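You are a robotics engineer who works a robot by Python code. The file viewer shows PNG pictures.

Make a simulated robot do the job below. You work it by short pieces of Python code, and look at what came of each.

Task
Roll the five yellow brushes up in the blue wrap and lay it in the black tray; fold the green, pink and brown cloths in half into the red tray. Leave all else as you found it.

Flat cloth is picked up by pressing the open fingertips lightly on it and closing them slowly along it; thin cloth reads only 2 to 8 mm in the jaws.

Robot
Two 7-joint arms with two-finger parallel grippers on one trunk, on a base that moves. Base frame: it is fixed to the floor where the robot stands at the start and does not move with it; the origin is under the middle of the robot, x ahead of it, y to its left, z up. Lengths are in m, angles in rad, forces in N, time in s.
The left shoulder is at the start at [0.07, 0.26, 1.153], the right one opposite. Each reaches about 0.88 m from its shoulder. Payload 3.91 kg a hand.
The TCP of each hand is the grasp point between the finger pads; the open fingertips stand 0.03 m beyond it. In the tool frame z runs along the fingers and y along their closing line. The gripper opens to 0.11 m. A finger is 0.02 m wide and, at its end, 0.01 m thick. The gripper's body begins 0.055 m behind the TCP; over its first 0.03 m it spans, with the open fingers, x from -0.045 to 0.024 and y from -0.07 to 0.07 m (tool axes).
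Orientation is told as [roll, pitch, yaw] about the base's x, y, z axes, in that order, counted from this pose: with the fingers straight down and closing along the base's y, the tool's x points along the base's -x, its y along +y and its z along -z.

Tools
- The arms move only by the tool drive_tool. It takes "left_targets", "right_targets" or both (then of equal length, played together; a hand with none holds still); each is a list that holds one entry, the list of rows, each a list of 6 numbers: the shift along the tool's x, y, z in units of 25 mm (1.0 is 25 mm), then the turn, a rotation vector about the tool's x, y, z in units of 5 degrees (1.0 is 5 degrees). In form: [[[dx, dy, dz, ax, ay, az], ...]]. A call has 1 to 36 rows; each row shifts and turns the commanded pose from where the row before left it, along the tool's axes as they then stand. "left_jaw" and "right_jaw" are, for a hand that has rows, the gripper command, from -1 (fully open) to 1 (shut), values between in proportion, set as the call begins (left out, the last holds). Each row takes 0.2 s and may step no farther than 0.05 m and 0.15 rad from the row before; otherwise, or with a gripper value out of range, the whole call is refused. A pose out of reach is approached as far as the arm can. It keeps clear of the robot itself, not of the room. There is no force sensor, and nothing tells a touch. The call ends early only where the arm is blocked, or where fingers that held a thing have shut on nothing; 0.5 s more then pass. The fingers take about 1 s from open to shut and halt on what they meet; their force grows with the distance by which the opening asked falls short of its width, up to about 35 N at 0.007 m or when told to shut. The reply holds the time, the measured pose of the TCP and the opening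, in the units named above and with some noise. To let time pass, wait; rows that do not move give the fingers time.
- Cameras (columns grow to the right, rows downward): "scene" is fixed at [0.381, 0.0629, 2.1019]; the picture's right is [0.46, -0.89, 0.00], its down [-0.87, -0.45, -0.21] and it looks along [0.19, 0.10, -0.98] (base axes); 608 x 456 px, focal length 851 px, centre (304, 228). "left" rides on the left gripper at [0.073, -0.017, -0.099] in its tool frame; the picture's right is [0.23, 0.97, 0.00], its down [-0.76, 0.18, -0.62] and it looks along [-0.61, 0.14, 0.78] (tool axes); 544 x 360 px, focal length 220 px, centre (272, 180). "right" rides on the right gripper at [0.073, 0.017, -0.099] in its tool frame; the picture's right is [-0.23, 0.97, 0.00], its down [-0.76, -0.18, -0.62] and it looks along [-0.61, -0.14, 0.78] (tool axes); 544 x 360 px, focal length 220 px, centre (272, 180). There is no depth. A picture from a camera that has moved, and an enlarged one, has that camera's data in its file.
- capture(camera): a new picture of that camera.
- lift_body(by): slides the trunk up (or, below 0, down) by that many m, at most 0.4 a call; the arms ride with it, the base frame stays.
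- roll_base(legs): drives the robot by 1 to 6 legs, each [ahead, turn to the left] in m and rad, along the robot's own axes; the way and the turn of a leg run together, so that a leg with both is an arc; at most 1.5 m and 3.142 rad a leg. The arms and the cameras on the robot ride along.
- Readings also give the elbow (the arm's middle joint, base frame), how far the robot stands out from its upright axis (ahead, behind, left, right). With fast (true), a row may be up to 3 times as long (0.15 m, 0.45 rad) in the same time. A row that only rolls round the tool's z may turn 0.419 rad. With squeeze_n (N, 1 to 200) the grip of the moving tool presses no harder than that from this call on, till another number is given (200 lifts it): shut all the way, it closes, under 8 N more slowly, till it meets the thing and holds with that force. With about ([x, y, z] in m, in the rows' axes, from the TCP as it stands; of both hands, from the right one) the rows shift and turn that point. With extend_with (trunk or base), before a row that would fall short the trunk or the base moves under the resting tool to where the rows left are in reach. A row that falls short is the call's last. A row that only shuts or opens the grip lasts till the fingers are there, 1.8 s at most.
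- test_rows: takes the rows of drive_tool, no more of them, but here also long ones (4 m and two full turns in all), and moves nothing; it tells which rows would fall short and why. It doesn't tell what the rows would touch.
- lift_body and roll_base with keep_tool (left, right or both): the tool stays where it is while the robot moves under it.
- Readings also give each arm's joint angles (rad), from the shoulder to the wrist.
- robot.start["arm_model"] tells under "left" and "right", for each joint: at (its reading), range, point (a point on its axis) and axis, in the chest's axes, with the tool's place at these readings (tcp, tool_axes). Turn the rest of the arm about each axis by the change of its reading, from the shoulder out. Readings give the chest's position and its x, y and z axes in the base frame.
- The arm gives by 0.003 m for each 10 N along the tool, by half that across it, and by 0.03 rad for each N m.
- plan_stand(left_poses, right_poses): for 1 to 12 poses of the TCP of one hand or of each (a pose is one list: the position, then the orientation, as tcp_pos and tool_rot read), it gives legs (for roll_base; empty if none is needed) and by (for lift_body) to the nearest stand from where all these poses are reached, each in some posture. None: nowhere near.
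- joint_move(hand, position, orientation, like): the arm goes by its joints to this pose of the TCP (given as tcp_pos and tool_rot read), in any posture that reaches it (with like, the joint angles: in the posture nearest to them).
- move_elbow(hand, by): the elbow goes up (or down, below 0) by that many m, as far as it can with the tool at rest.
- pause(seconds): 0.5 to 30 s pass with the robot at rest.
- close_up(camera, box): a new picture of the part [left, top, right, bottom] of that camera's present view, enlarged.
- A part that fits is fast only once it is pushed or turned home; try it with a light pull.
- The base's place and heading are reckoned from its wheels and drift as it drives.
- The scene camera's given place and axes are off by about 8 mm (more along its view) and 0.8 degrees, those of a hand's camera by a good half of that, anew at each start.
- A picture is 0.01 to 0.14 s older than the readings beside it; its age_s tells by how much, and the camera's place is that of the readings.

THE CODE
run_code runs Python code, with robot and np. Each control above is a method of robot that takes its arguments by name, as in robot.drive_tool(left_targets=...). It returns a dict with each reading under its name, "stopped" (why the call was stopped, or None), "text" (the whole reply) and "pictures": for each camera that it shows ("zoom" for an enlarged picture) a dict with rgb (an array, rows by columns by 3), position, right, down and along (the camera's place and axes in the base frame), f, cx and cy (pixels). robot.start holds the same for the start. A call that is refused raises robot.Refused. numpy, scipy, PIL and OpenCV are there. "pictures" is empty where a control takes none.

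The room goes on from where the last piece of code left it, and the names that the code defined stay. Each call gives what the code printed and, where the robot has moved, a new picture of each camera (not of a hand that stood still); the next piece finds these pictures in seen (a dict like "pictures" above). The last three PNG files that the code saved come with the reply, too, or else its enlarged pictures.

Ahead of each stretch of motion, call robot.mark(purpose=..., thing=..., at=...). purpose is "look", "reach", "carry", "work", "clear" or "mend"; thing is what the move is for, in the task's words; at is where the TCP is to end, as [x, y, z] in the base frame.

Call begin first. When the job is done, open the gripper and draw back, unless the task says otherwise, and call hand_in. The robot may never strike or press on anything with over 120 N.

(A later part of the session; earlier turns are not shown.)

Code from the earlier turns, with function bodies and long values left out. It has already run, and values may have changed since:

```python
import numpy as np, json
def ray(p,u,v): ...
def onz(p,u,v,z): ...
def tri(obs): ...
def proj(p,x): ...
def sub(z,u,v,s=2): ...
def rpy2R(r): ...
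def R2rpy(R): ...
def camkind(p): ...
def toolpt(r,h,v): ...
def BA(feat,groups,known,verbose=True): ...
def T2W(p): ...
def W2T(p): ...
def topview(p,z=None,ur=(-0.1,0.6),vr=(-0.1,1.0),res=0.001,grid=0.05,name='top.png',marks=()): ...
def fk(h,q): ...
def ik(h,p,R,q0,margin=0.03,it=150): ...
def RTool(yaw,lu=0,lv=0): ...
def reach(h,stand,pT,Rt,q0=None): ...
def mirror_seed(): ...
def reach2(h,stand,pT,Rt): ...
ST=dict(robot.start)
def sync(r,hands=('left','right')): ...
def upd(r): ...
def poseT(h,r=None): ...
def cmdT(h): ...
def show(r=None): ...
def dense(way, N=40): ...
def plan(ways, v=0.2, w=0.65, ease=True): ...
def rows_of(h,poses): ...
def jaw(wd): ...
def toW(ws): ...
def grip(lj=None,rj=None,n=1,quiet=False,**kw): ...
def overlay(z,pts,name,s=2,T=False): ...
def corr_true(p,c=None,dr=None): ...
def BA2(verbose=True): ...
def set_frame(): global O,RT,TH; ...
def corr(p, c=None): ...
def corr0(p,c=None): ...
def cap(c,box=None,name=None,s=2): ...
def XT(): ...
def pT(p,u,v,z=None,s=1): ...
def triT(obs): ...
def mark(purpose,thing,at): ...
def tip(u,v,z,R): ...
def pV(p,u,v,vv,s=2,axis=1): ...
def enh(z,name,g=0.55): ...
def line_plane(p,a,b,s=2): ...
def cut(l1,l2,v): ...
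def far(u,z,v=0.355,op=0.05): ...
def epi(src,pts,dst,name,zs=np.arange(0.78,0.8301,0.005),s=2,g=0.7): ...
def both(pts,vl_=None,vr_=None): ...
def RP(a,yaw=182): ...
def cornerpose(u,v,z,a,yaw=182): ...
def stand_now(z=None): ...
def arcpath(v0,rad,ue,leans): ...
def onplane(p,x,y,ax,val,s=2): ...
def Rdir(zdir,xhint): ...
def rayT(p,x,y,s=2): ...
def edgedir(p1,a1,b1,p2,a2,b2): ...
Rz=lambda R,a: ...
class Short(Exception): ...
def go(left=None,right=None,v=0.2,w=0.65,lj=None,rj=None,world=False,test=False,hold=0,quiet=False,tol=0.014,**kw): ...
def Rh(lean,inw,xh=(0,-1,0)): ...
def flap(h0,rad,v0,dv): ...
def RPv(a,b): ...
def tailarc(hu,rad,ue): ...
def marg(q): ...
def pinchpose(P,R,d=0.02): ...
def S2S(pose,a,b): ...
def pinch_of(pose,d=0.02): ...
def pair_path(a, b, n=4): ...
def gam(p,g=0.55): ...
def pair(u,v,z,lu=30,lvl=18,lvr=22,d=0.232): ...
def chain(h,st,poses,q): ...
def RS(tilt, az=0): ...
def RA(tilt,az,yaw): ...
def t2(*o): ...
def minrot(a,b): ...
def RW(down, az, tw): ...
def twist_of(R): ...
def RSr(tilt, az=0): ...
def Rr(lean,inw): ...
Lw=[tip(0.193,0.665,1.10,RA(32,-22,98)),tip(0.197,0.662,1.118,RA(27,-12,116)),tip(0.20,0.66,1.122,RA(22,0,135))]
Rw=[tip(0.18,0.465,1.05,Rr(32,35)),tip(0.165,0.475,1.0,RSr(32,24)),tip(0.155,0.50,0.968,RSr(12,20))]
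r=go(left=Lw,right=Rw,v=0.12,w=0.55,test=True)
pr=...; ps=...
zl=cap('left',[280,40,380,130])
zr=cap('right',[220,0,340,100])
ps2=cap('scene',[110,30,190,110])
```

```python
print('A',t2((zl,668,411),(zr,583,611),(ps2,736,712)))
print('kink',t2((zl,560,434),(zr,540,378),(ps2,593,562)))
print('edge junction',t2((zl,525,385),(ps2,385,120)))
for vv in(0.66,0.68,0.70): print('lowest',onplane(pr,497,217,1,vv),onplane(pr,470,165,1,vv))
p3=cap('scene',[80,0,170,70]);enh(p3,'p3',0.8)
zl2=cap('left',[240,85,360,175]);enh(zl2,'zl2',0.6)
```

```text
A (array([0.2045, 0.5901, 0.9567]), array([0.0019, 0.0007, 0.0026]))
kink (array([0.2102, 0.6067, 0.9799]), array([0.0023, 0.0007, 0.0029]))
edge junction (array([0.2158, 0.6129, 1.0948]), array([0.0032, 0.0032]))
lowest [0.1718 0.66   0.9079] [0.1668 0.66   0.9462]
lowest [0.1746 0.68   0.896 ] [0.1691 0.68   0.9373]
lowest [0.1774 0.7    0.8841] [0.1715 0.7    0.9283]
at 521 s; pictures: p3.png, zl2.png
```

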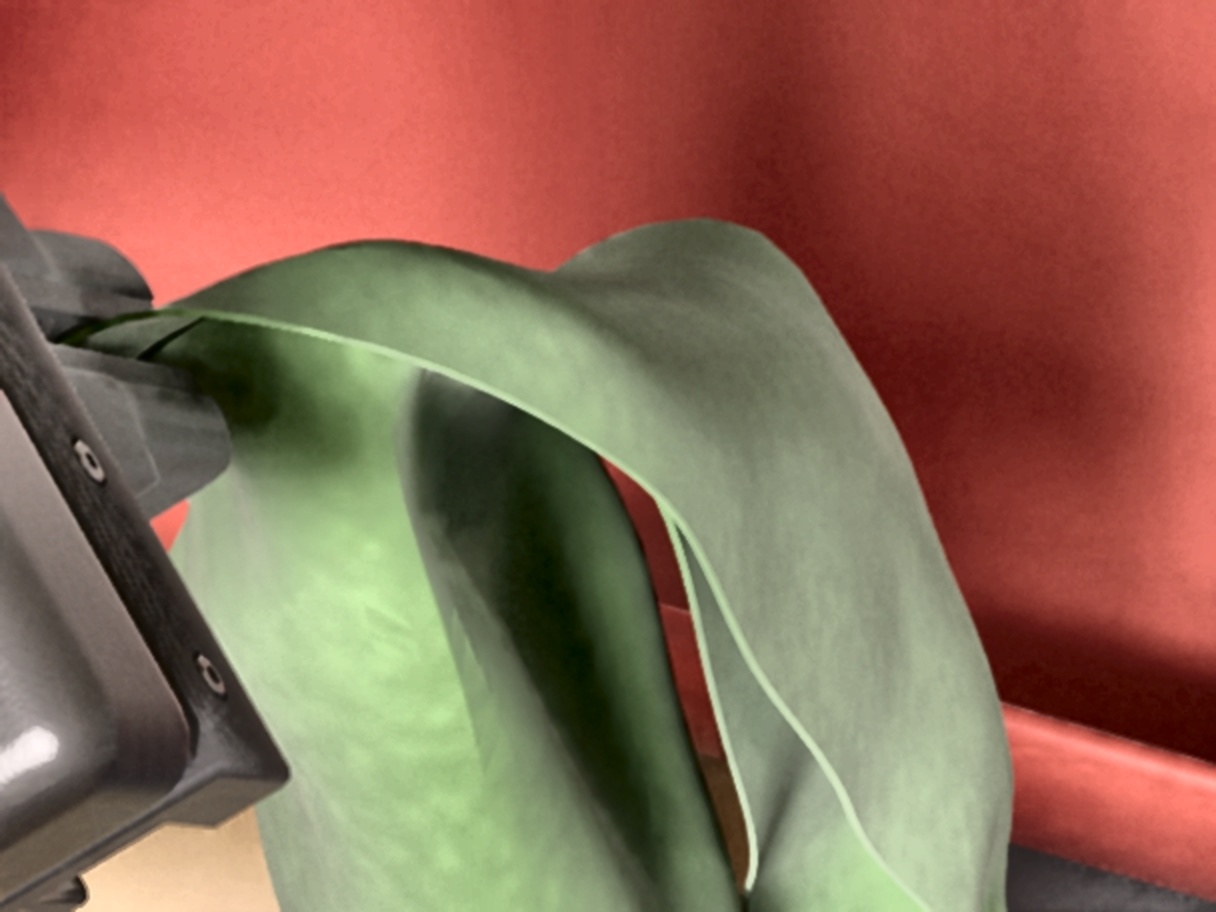

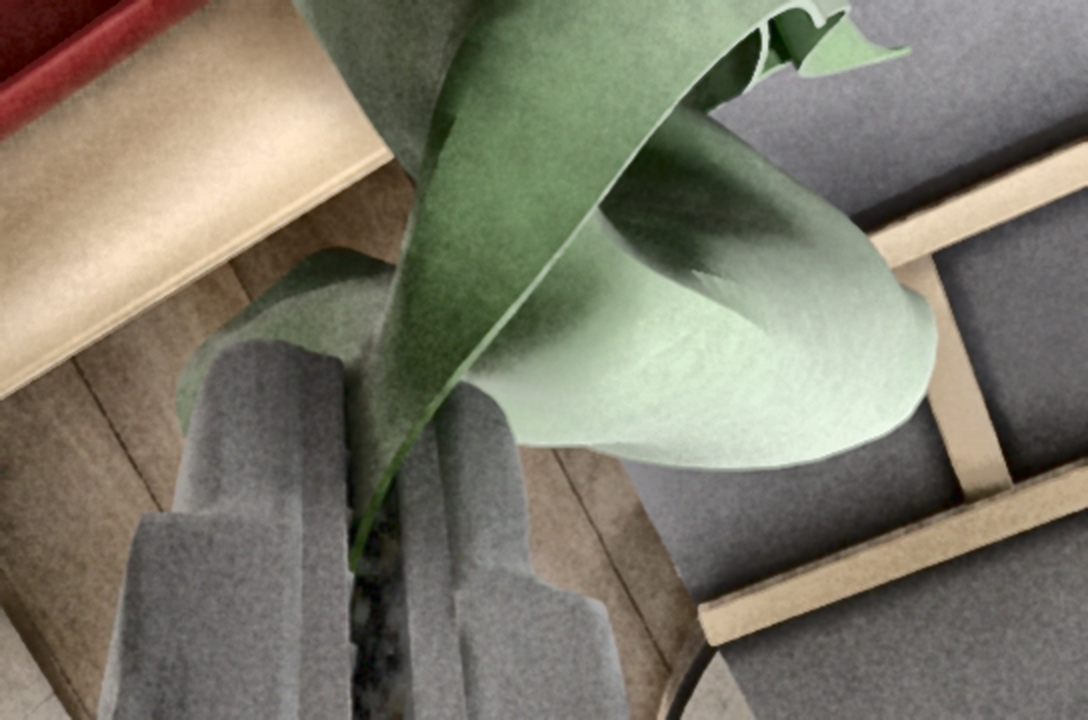

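```python
Ra=RSr(8,18);tgt=np.array([0.2175,0.618,0.972])
go(right=[tip(*(tgt-0.06*Ra[:,2]),Ra),tip(*tgt,Ra)],v=[0.12,0.06],rj=0.04)
pr=cap('right');zl=cap('left',[280,40,400,130]);enh(pr,'pr',0.7);enh(zl,'zl',0.8)
```

```text
t 523.2 stopped None chest z 1.2655
  left T [0.1887 0.659  1.1502] rpy [-16.2  15.1 132.7] w 0.0022 err mm [-0.1 -1.   0.4] 0.4 deg q [ 2.17  0.05 -1.85  1.93 -1.22  0.1  -0.56]
  right T [0.2088 0.5894 0.9768] rpy [  -0.6   81.8 -108.7] w 0.04 err mm [ 0.5 -0.4  0.6] 0.3 deg q [ 1.2   0.71 -2.01  1.9   0.42 -0.   -2.05]
at 524 s; pictures: scene, right, pr.png, zl.png
```

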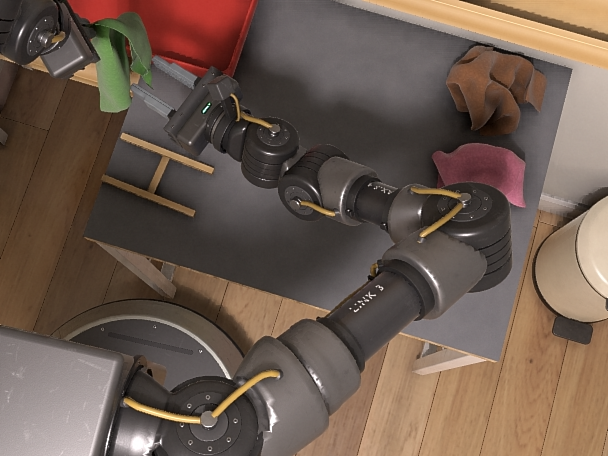

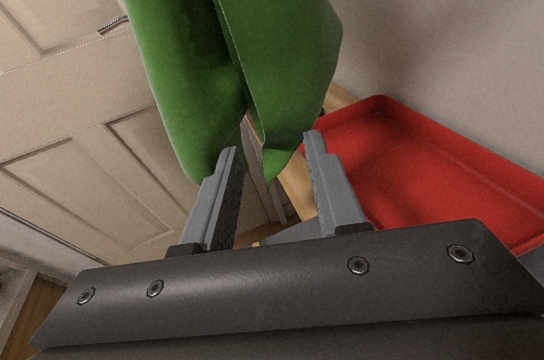

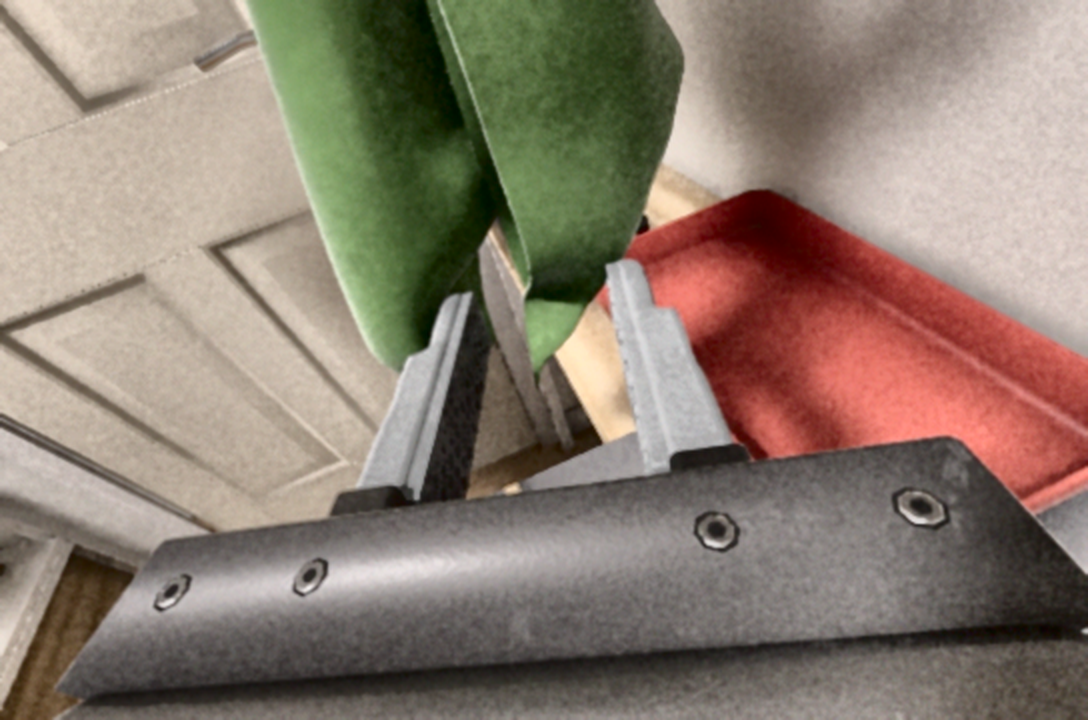

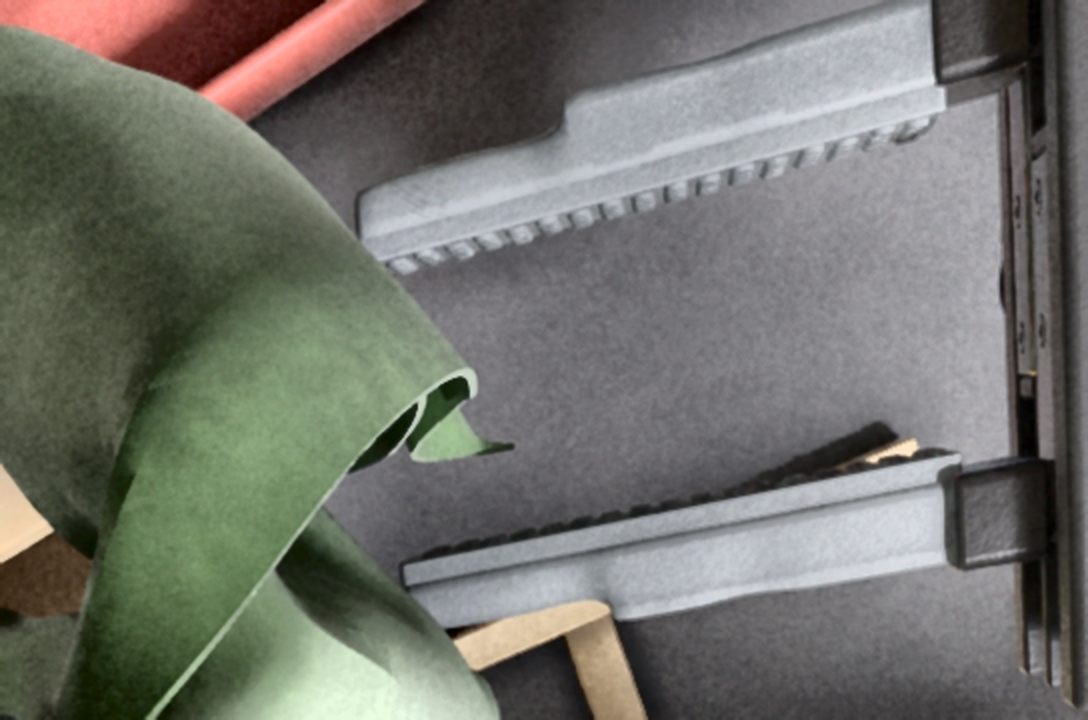

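```python
tgt2=tgt+0.009*Ra[:,2]+np.array([0.0065,-0.002,0.004])
go(right=[tip(*tgt2,Ra)],v=0.04,quiet=True)
grip(rj=0,n=6,squeeze_n=15)
pr=cap('right');zl=cap('left',[280,40,400,130]);enh(pr,'pr',0.7);enh(zl,'zl',0.8)
```

```text
t 528.3 stopped None chest z 1.2655
  left T [0.1887 0.6588 1.1501] rpy [-16.2  15.1 132.5] w 0.0022 err mm [-0.1 -1.2  0.3] 0.4 deg q [ 2.17  0.05 -1.85  1.93 -1.22  0.1  -0.56]
  right T [0.2176 0.5958 0.9787] rpy [   0.3   82.  -107.8] w 0.002 err mm [ 0.1 -0.4 -0.2] 0.1 deg q [ 1.2   0.69 -1.99  1.87  0.41  0.   -2.03]
at 528 s; pictures: scene, right, pr.png, zl.png
```

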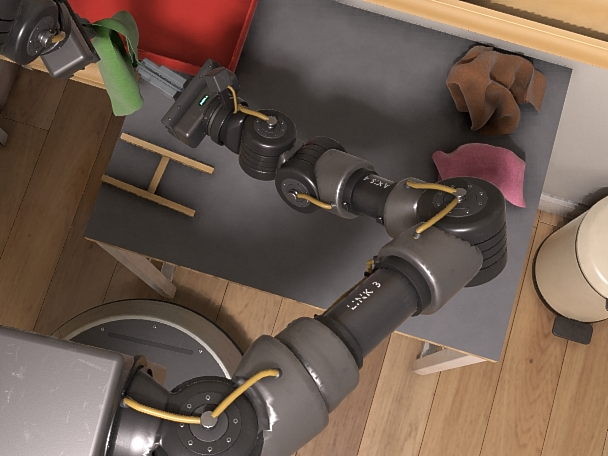

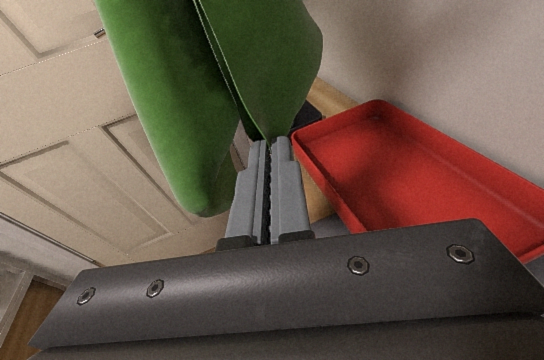

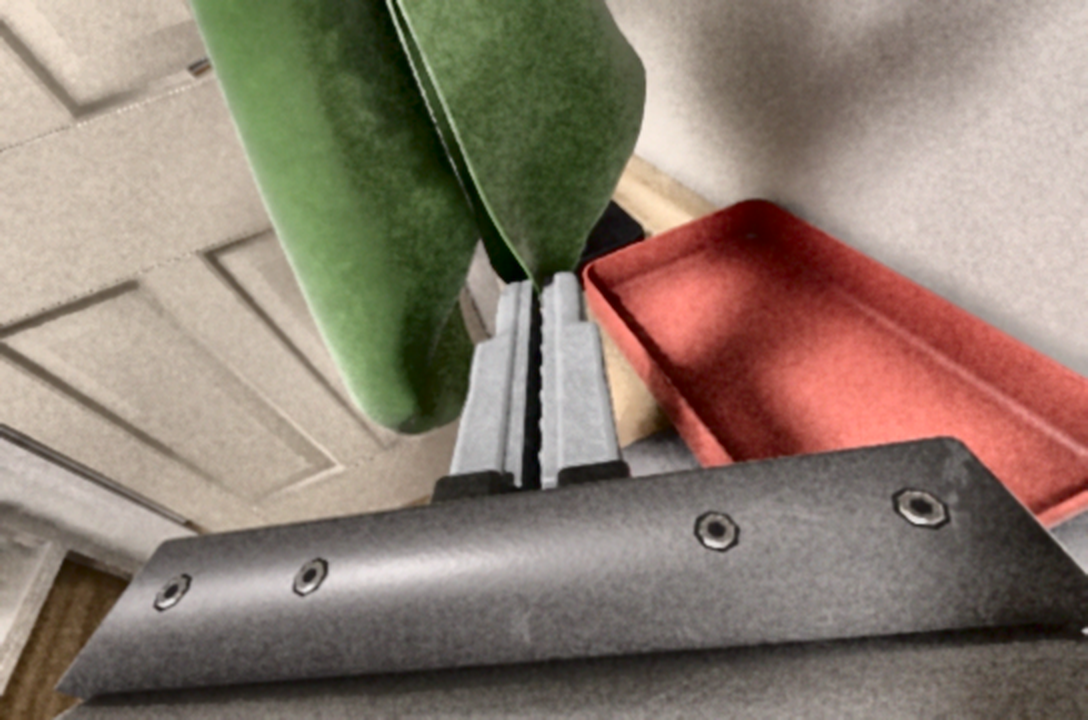

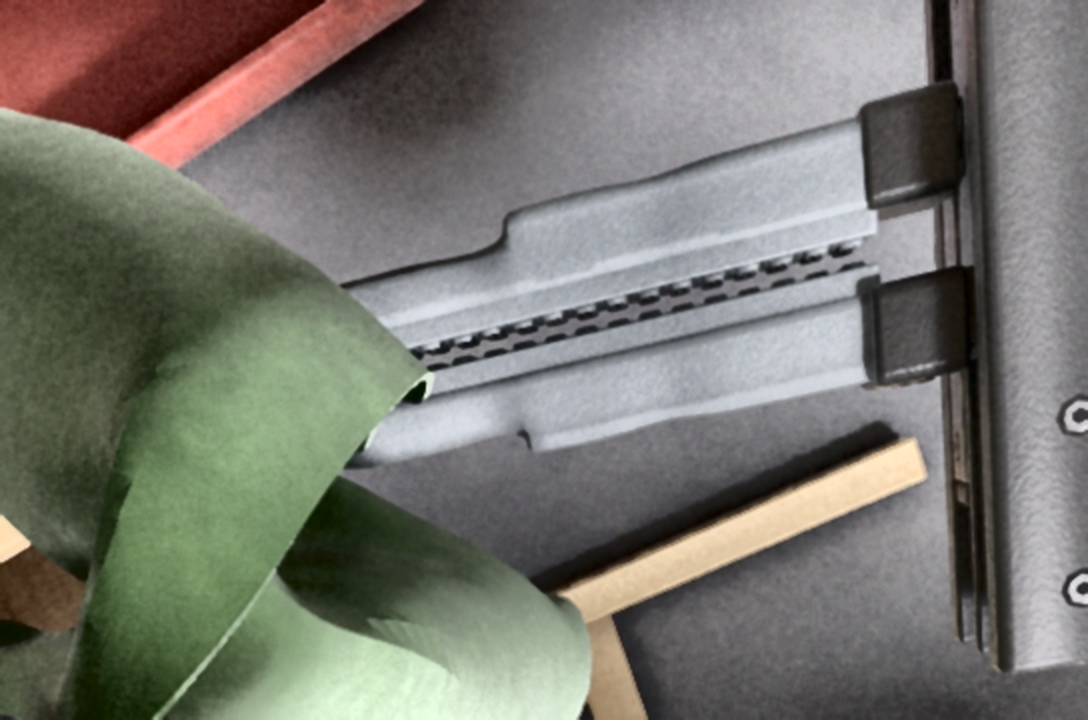

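```python
Rt=[(0.215,0.575,1.005),(0.20,0.52,1.05),(0.185,0.475,1.095),(0.17,0.44,1.125)]
Ro=[RSr(25,18),RSr(45,18),Rr(14,30),Rr(12,22)]
ph=[140,105,72,45];ds=[0.156,0.162,0.17,0.175]
Lo=[RA(20,-15,118),RA(22,-45,100),Rh(10,-32),RS(45,0)]
Rw=[tip(*p,R) for p,R in zip(Rt,Ro)]
Lw=[tip(p[0]+du,p[1]+d*np.sin(np.radians(a)),p[2]-d*np.cos(np.radians(a)),R) for p,a,d,R,du in zip(Rt,ph,ds,Lo,(-0.015,-0.005,0,0))]
r=go(left=Lw,right=Rw,v=0.12,w=0.55,test=True)
if 'every row' in r['text']:
    go(left=Lw,right=Rw,v=0.12,w=0.55,hold=2);print(W2T(ST['left_elbow']),W2T(ST['right_elbow']))
    pl=cap('left');pr=cap('right');ps=cap('scene',[100,60,330,250]);enh(pl,'pl',0.6);enh(pr,'pr',0.6);enh(ps,'ps',0.8)
```

```text
15 rows: every row is in reach
t 531.9 stopped None chest z 1.2634
  left T [0.1697 0.5836 1.0224] rpy [ 0.1 44.8 90.1] w 0.0022 err mm [-0.3 -1.4 -0.1] 0.2 deg q [ 1.61  0.33 -1.83  1.86 -0.55  0.07 -1.68]
  right T [0.1641 0.4272 1.1523] rpy [ 12.8  21.7 -85.4] w 0.002 err mm [-0.2 -1.6  0.1] 0.3 deg q [ 2.33  0.8  -2.14  2.28 -0.83  0.2  -1.58]
[0.1055 0.9909 1.271 ] [0.02  0.114 1.447]
at 533 s; pictures: scene, right, left, pl.png, pr.png, ps.png
```

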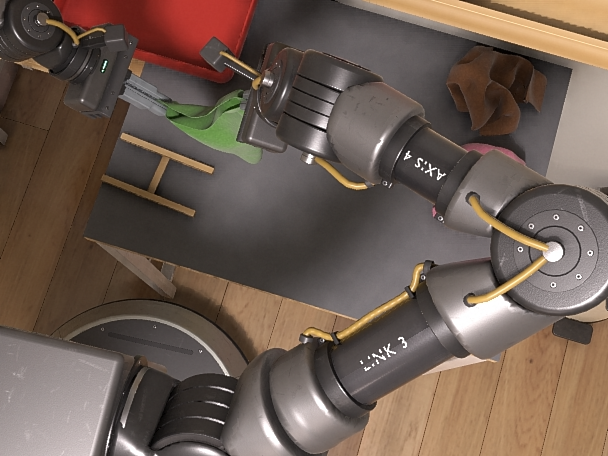

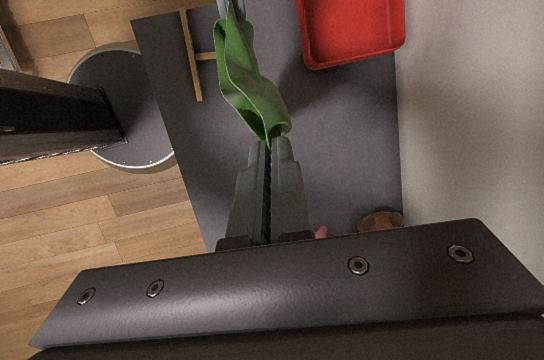

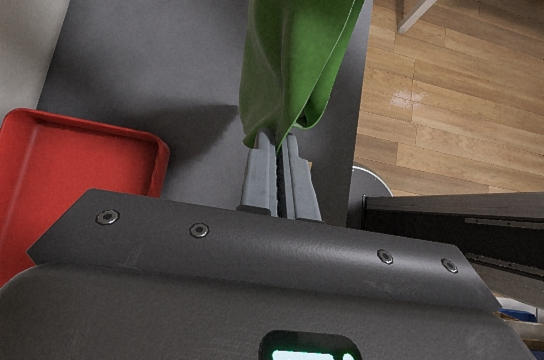

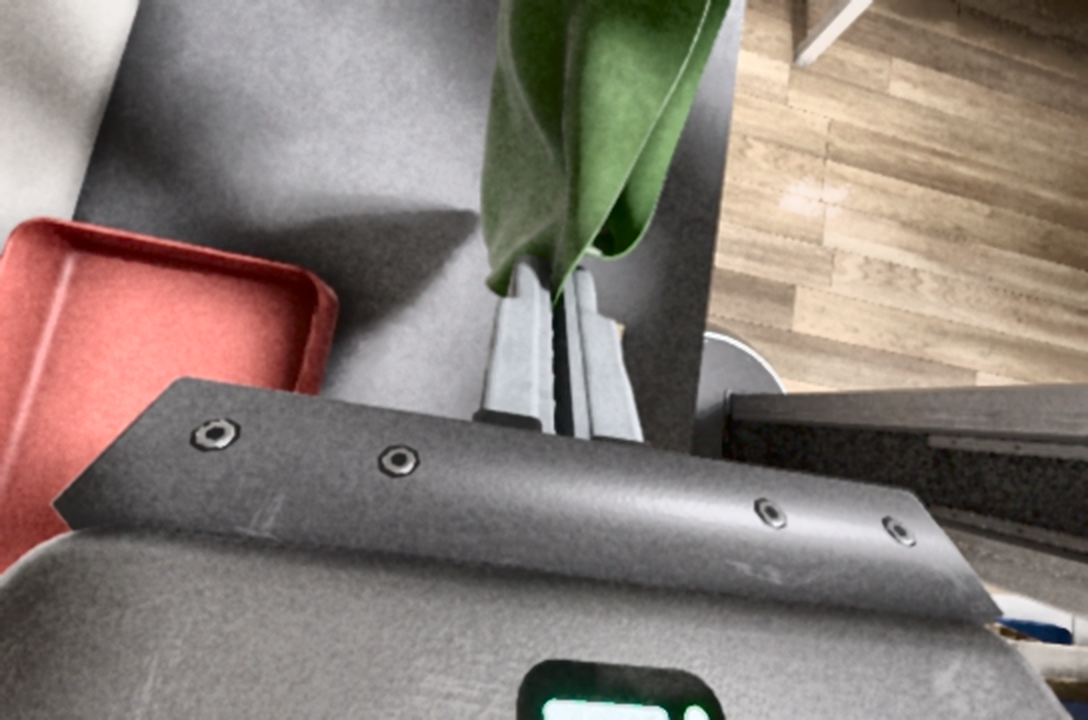

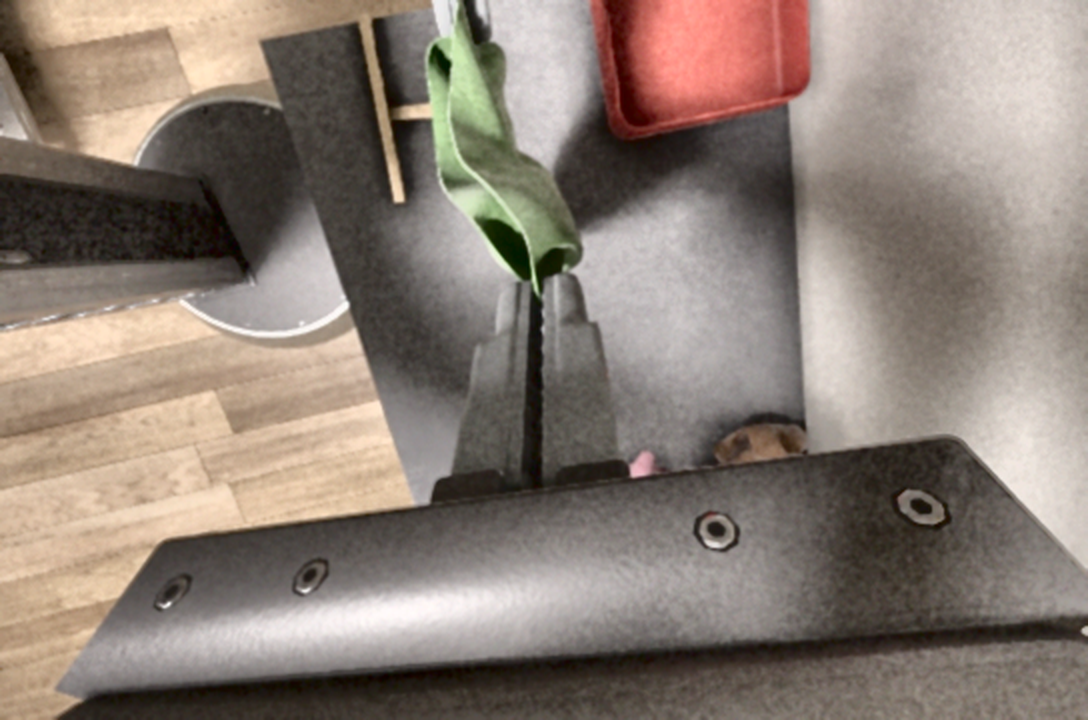

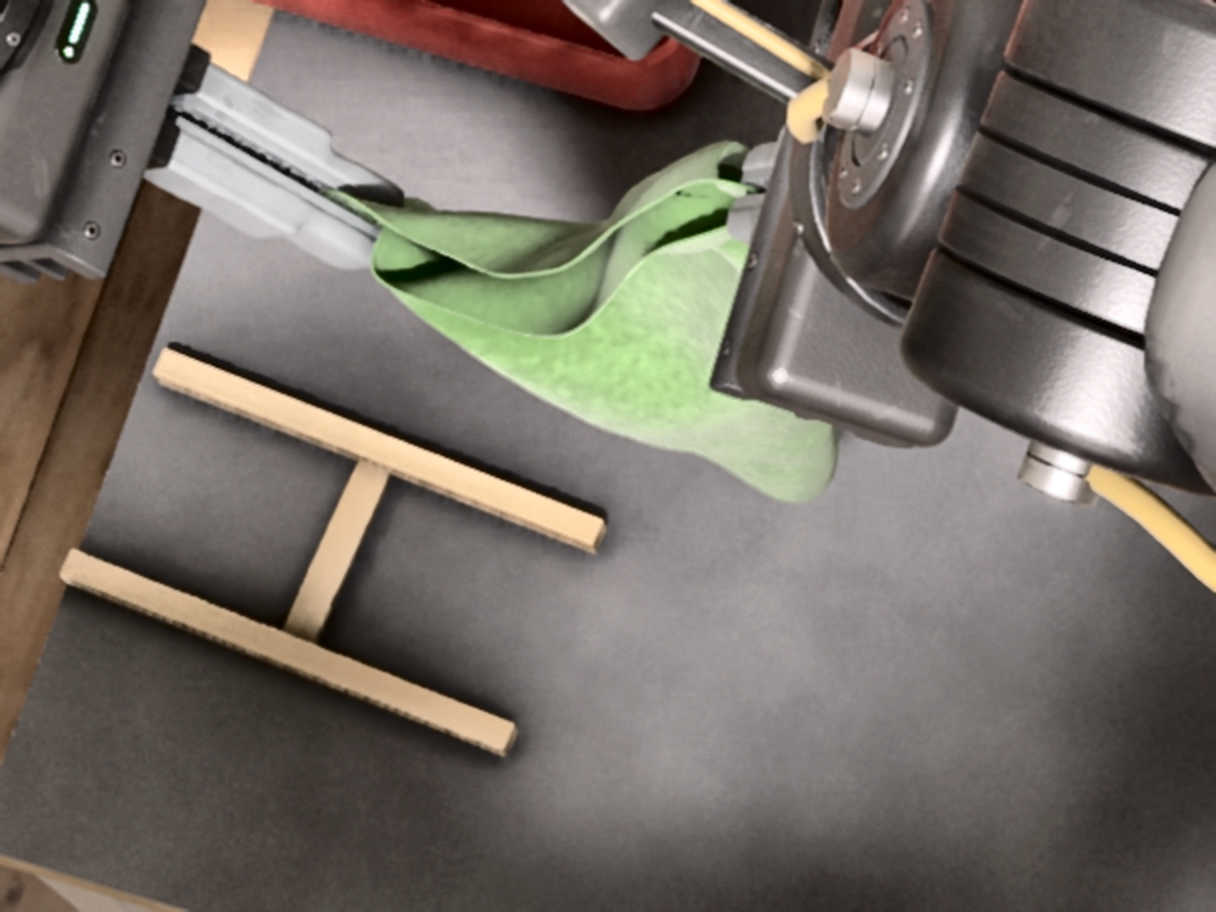

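```python
zl=cap('left',[235,95,345,170]);zr=cap('right',[195,0,285,60]);p3=cap('scene',[140,85,210,135]);enh(zl,'zl',0.55);enh(zr,'zr',0.7);enh(p3,'p3',0.8)
```

```text
at 533 s; pictures: zl.png, zr.png, p3.png
```

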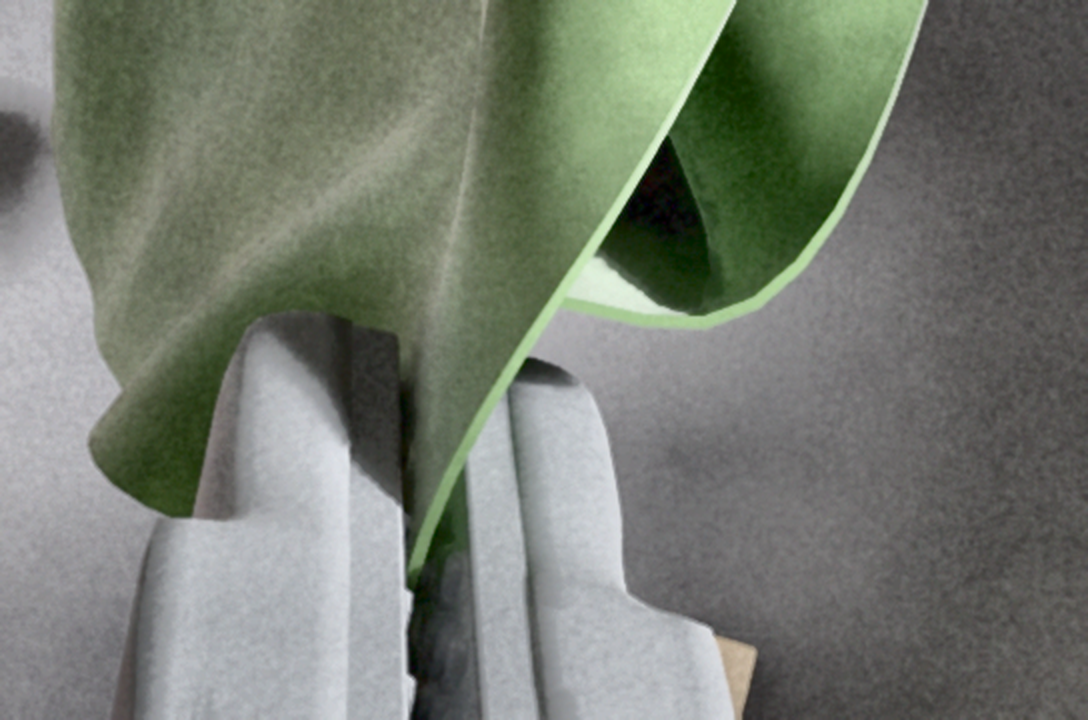

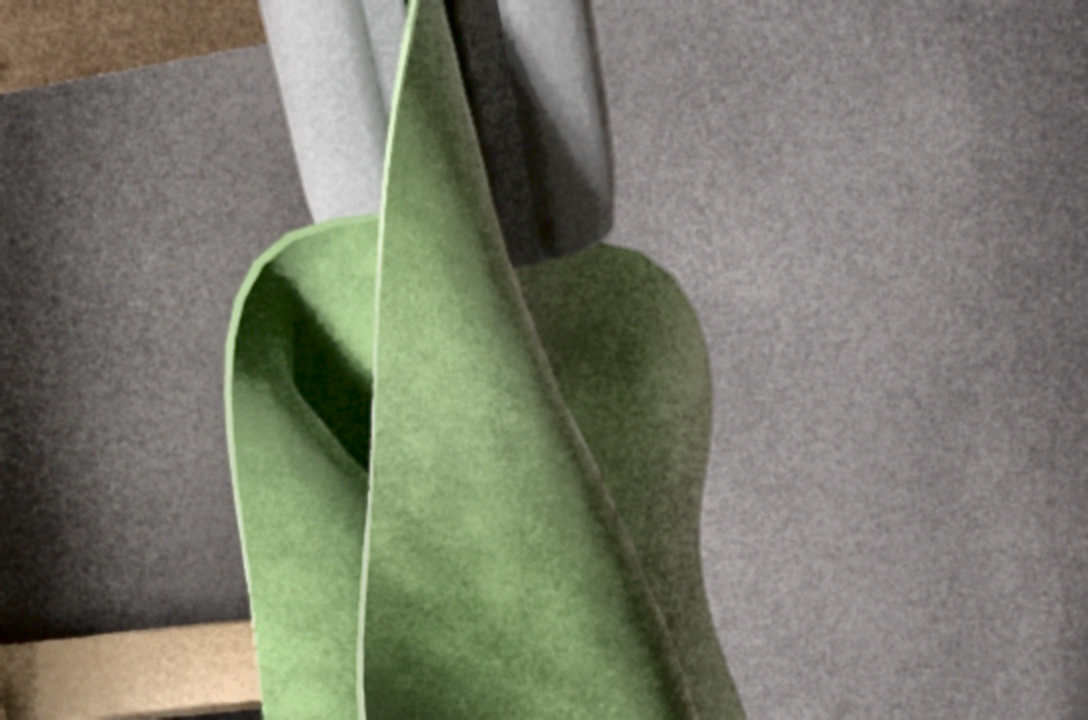

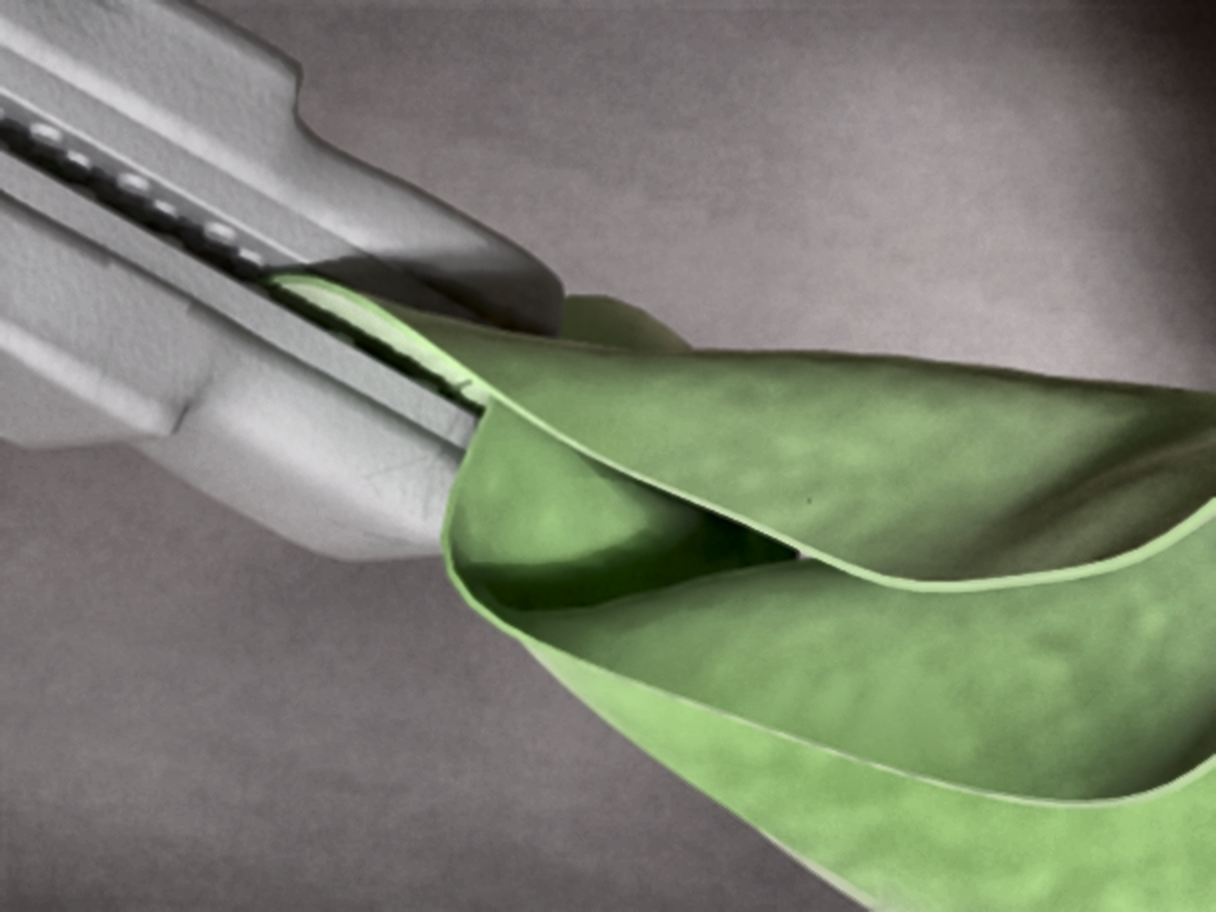

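```python
pL_,RL_=poseT('left')
def inL(x): return RL_.T@(x-pL_)
def curve3d(pa,ca,pb,cb):
    cb=np.array(cb,float);dense_=np.concatenate([np.linspace(cb[i],cb[i+1],20) for i in range(len(cb)-1)]);out=[]
    for a in ca:
        c=[t2((pa,*a),(pb,*b)) for b in dense_];i=int(np.argmin([x[1].sum() for x in c]));out.append((a,np.round(dense_[i]),np.round(inL(c[i][0]),4),round(c[i][1].sum(),4)))
    return out
e_l=[(568,303),(640,320),(705,322),(760,300),(800,265),(860,175),(920,10)]
e_s=[(492,400),(465,460),(445,520),(450,570),(485,612),(530,643),(640,690),(800,750),(960,790),(1100,802)]
for o in curve3d(zl,e_l,p3,e_s): print(o)
print('with right cam')
e_r=[(378,215),(320,226),(270,252),(240,295),(228,370),(232,480),(250,620),(262,715)]
for o in curve3d(zr,e_r,p3,e_s): print(o)
print('B edge')
for o in curve3d(zl,[(413,580),(470,440),(540,325),(620,205),(730,5)],p3,[(270,282),(320,280),(390,318),(490,390),(600,458),(760,535),(880,580),(1000,585)]): print(o)
```

```text
((568, 303), array([456., 488.]), array([0.017 , 0.0066, 0.021 ]), np.float64(0.0))
((640, 320), array([449., 562.]), array([0.016 , 0.0118, 0.0232]), np.float64(0.0))
((705, 322), array([450., 567.]), array([0.0185, 0.0141, 0.021 ]), np.float64(0.0024))
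((760, 300), array([450., 570.]), array([0.0219, 0.0158, 0.0187]), np.float64(0.0034))
((800, 265), array([450., 567.]), array([0.0253, 0.0167, 0.0166]), np.float64(0.0034))
((860, 175), array([450., 567.]), array([0.0315, 0.0179, 0.0135]), np.float64(0.0016))
((920, 10), array([450., 504.]), array([0.0419, 0.0161, 0.0061]), np.float64(0.0))
with right cam
((378, 215), array([468., 454.]), array([0.0302, 0.0081, 0.0131]), np.float64(0.0))
((320, 226), array([450., 504.]), array([0.0307, 0.0124, 0.0128]), np.float64(0.0))
((270, 252), array([448., 554.]), array([0.0323, 0.0165, 0.0132]), np.float64(0.0))
((240, 295), array([470., 594.]), array([0.0352, 0.0194, 0.0143]), np.float64(0.0))
((228, 370), array([521., 636.]), array([0.0389, 0.0216, 0.0173]), np.float64(0.0))
((232, 480), array([605., 675.]), array([0.0455, 0.0232, 0.0214]), np.float64(0.0))
((250, 620), array([716., 718.]), array([0.053 , 0.0243, 0.0273]), np.float64(0.0004))
((262, 715), array([800., 750.]), array([0.0587, 0.0252, 0.0313]), np.float64(0.0))
B edge
((413, 580), array([270., 282.]), array([ 0.0072, -0.0022,  0.0042]), np.float64(0.0038))
((470, 440), array([270., 282.]), array([ 0.0175, -0.0005, -0.0004]), np.float64(0.0))
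((540, 325), array([302., 281.]), array([ 0.0255,  0.0009, -0.0026]), np.float64(0.0))
((620, 205), array([335., 288.]), array([ 0.0328,  0.0026, -0.0039]), np.float64(0.0))
((730, 5), array([443., 356.]), array([0.0412, 0.0059, 0.0017]), np.float64(0.0))
at 533 s; pictures: none, as the robot has not moved
```

```python
grip(lj=0.034,n=2,squeeze_n=15,quiet=True)
go(left=[tip(0.17,0.575,0.965,RS(28,0)),tip(0.17,0.56,0.935,RS(10,0))],v=0.1)
robot.pause(seconds=4)
pl=cap('left');zr=cap('right',[180,20,340,170]);ps=cap('scene',[170,70,310,200]);enh(pl,'pl',0.6);enh(zr,'zr',0.6);enh(ps,'ps',0.8)
```

```text
t 535.1 stopped None chest z 1.2634
  left T [0.1695 0.5885 0.9398] rpy [-0.8 80.  88.9] w 0.0342 err mm [-0.5 -1.1 -0.4] 0.3 deg q [ 1.1   0.46 -1.77  1.62 -0.01  0.4  -2.14]
  right T [0.1642 0.4273 1.1523] rpy [ 12.8  21.7 -85.4] w 0.002 err mm [-0.  -1.4  0.1] 0.3 deg q [ 2.33  0.8  -2.14  2.28 -0.83  0.2  -1.58]
at 540 s; pictures: scene, left, pl.png, zr.png, ps.png
```

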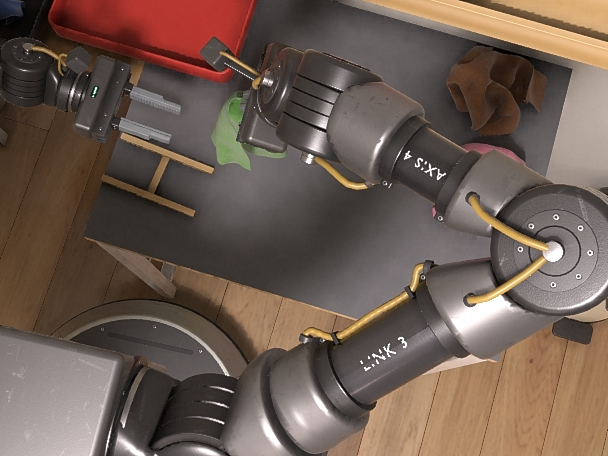

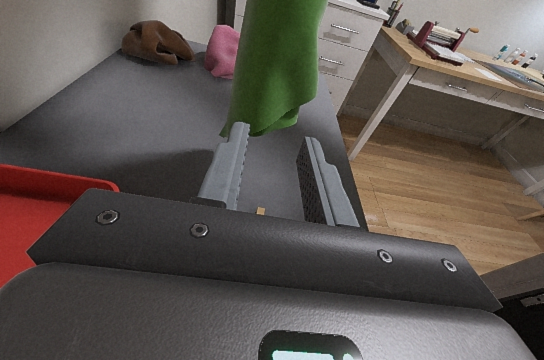

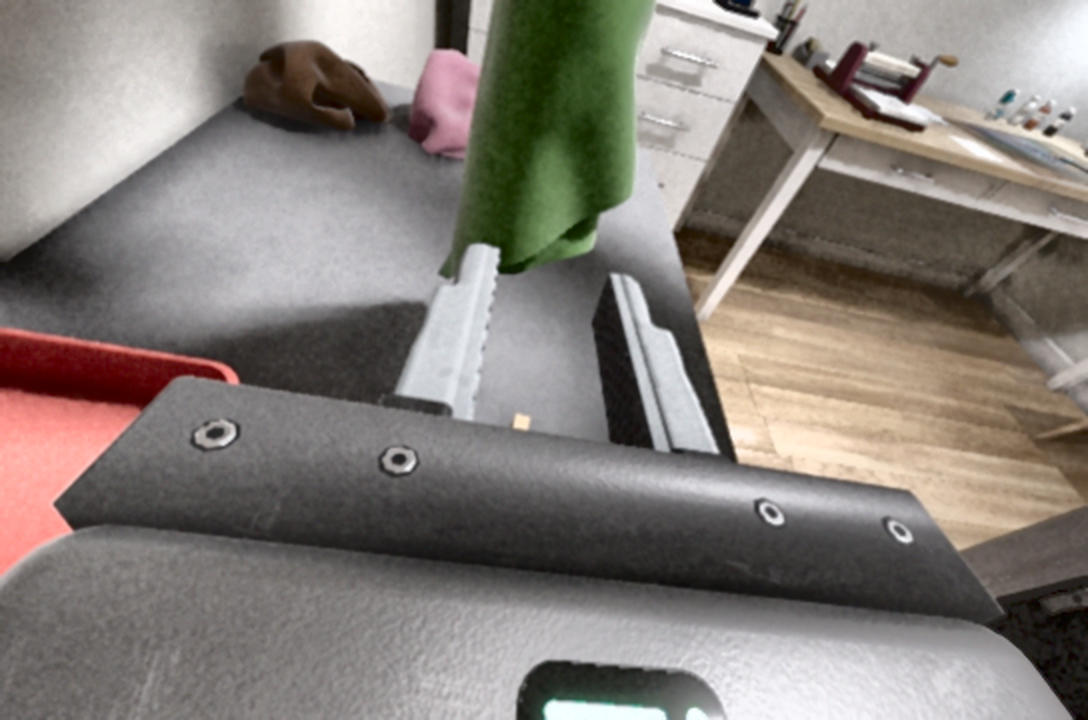

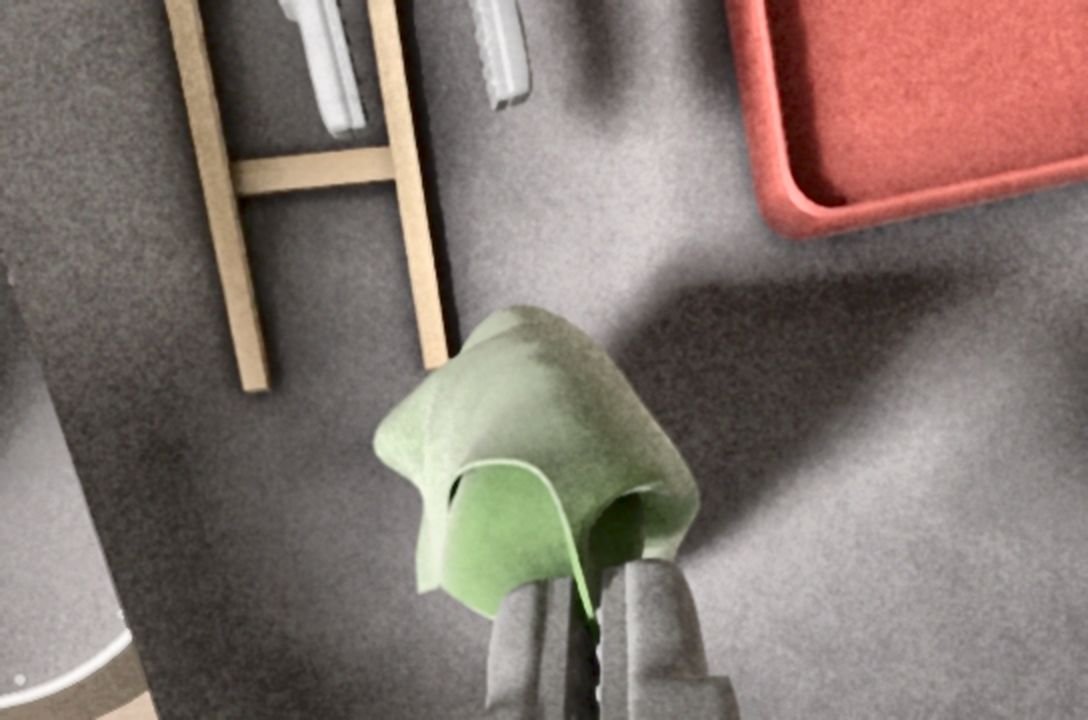

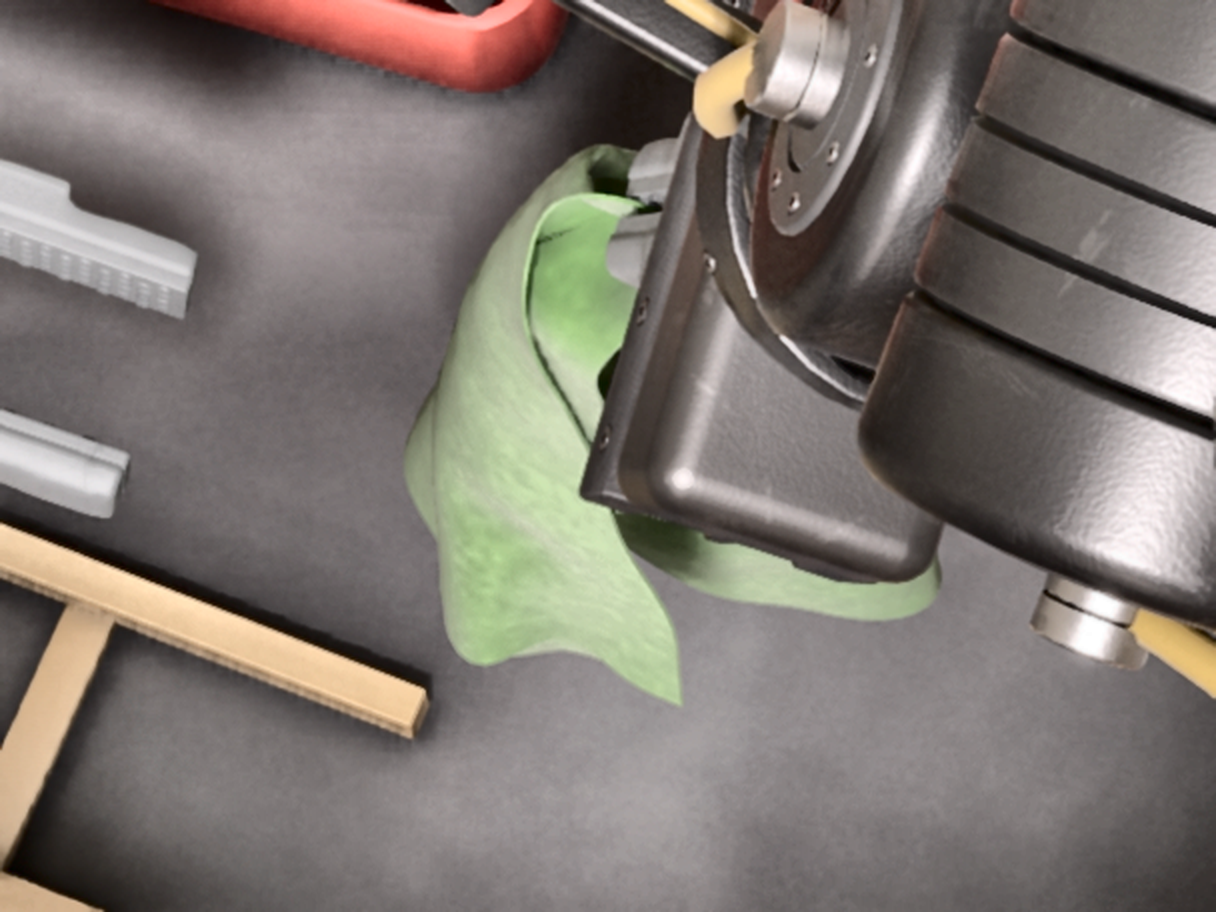

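```python
Rw=[tip(0.17,0.43,1.125,RA(18,60,230)),tip(0.168,0.42,1.125,RA(12,58,185)),tip(0.165,0.41,1.125,RA(10,55,140))]
r=go(right=Rw,v=0.1,w=0.55,test=True)
if 'every row' in r['text']:
    go(right=Rw,v=0.1,w=0.55,hold=5);print(W2T(ST['right_elbow']))
    robot.pause(seconds=2)
    pl=cap('left');pr=cap('right');ps=cap('scene',[170,80,330,230]);enh(pl,'pl',0.6);enh(pr,'pr',0.6);enh(ps,'ps',0.8)
```

```text
23 rows: every row is in reach
t 545.3 stopped None chest z 1.2655
  left T [0.1695 0.589  0.9399] rpy [-0.4 79.9 89.3] w 0.0342 err mm [-0.5 -0.6 -0.3] 0.3 deg q [ 1.1   0.46 -1.78  1.61 -0.01  0.4  -2.15]
  right T [0.162  0.4055 1.1545] rpy [-10.1  -0.8 139.9] w 0.002 err mm [-0.  -0.2 -0. ] 0.2 deg q [ 2.36  0.66 -2.14  2.21 -1.02  0.35  0.73]
[0.0342 0.1551 1.476 ]
at 547 s; pictures: scene, right, pl.png, pr.png, ps.png
```

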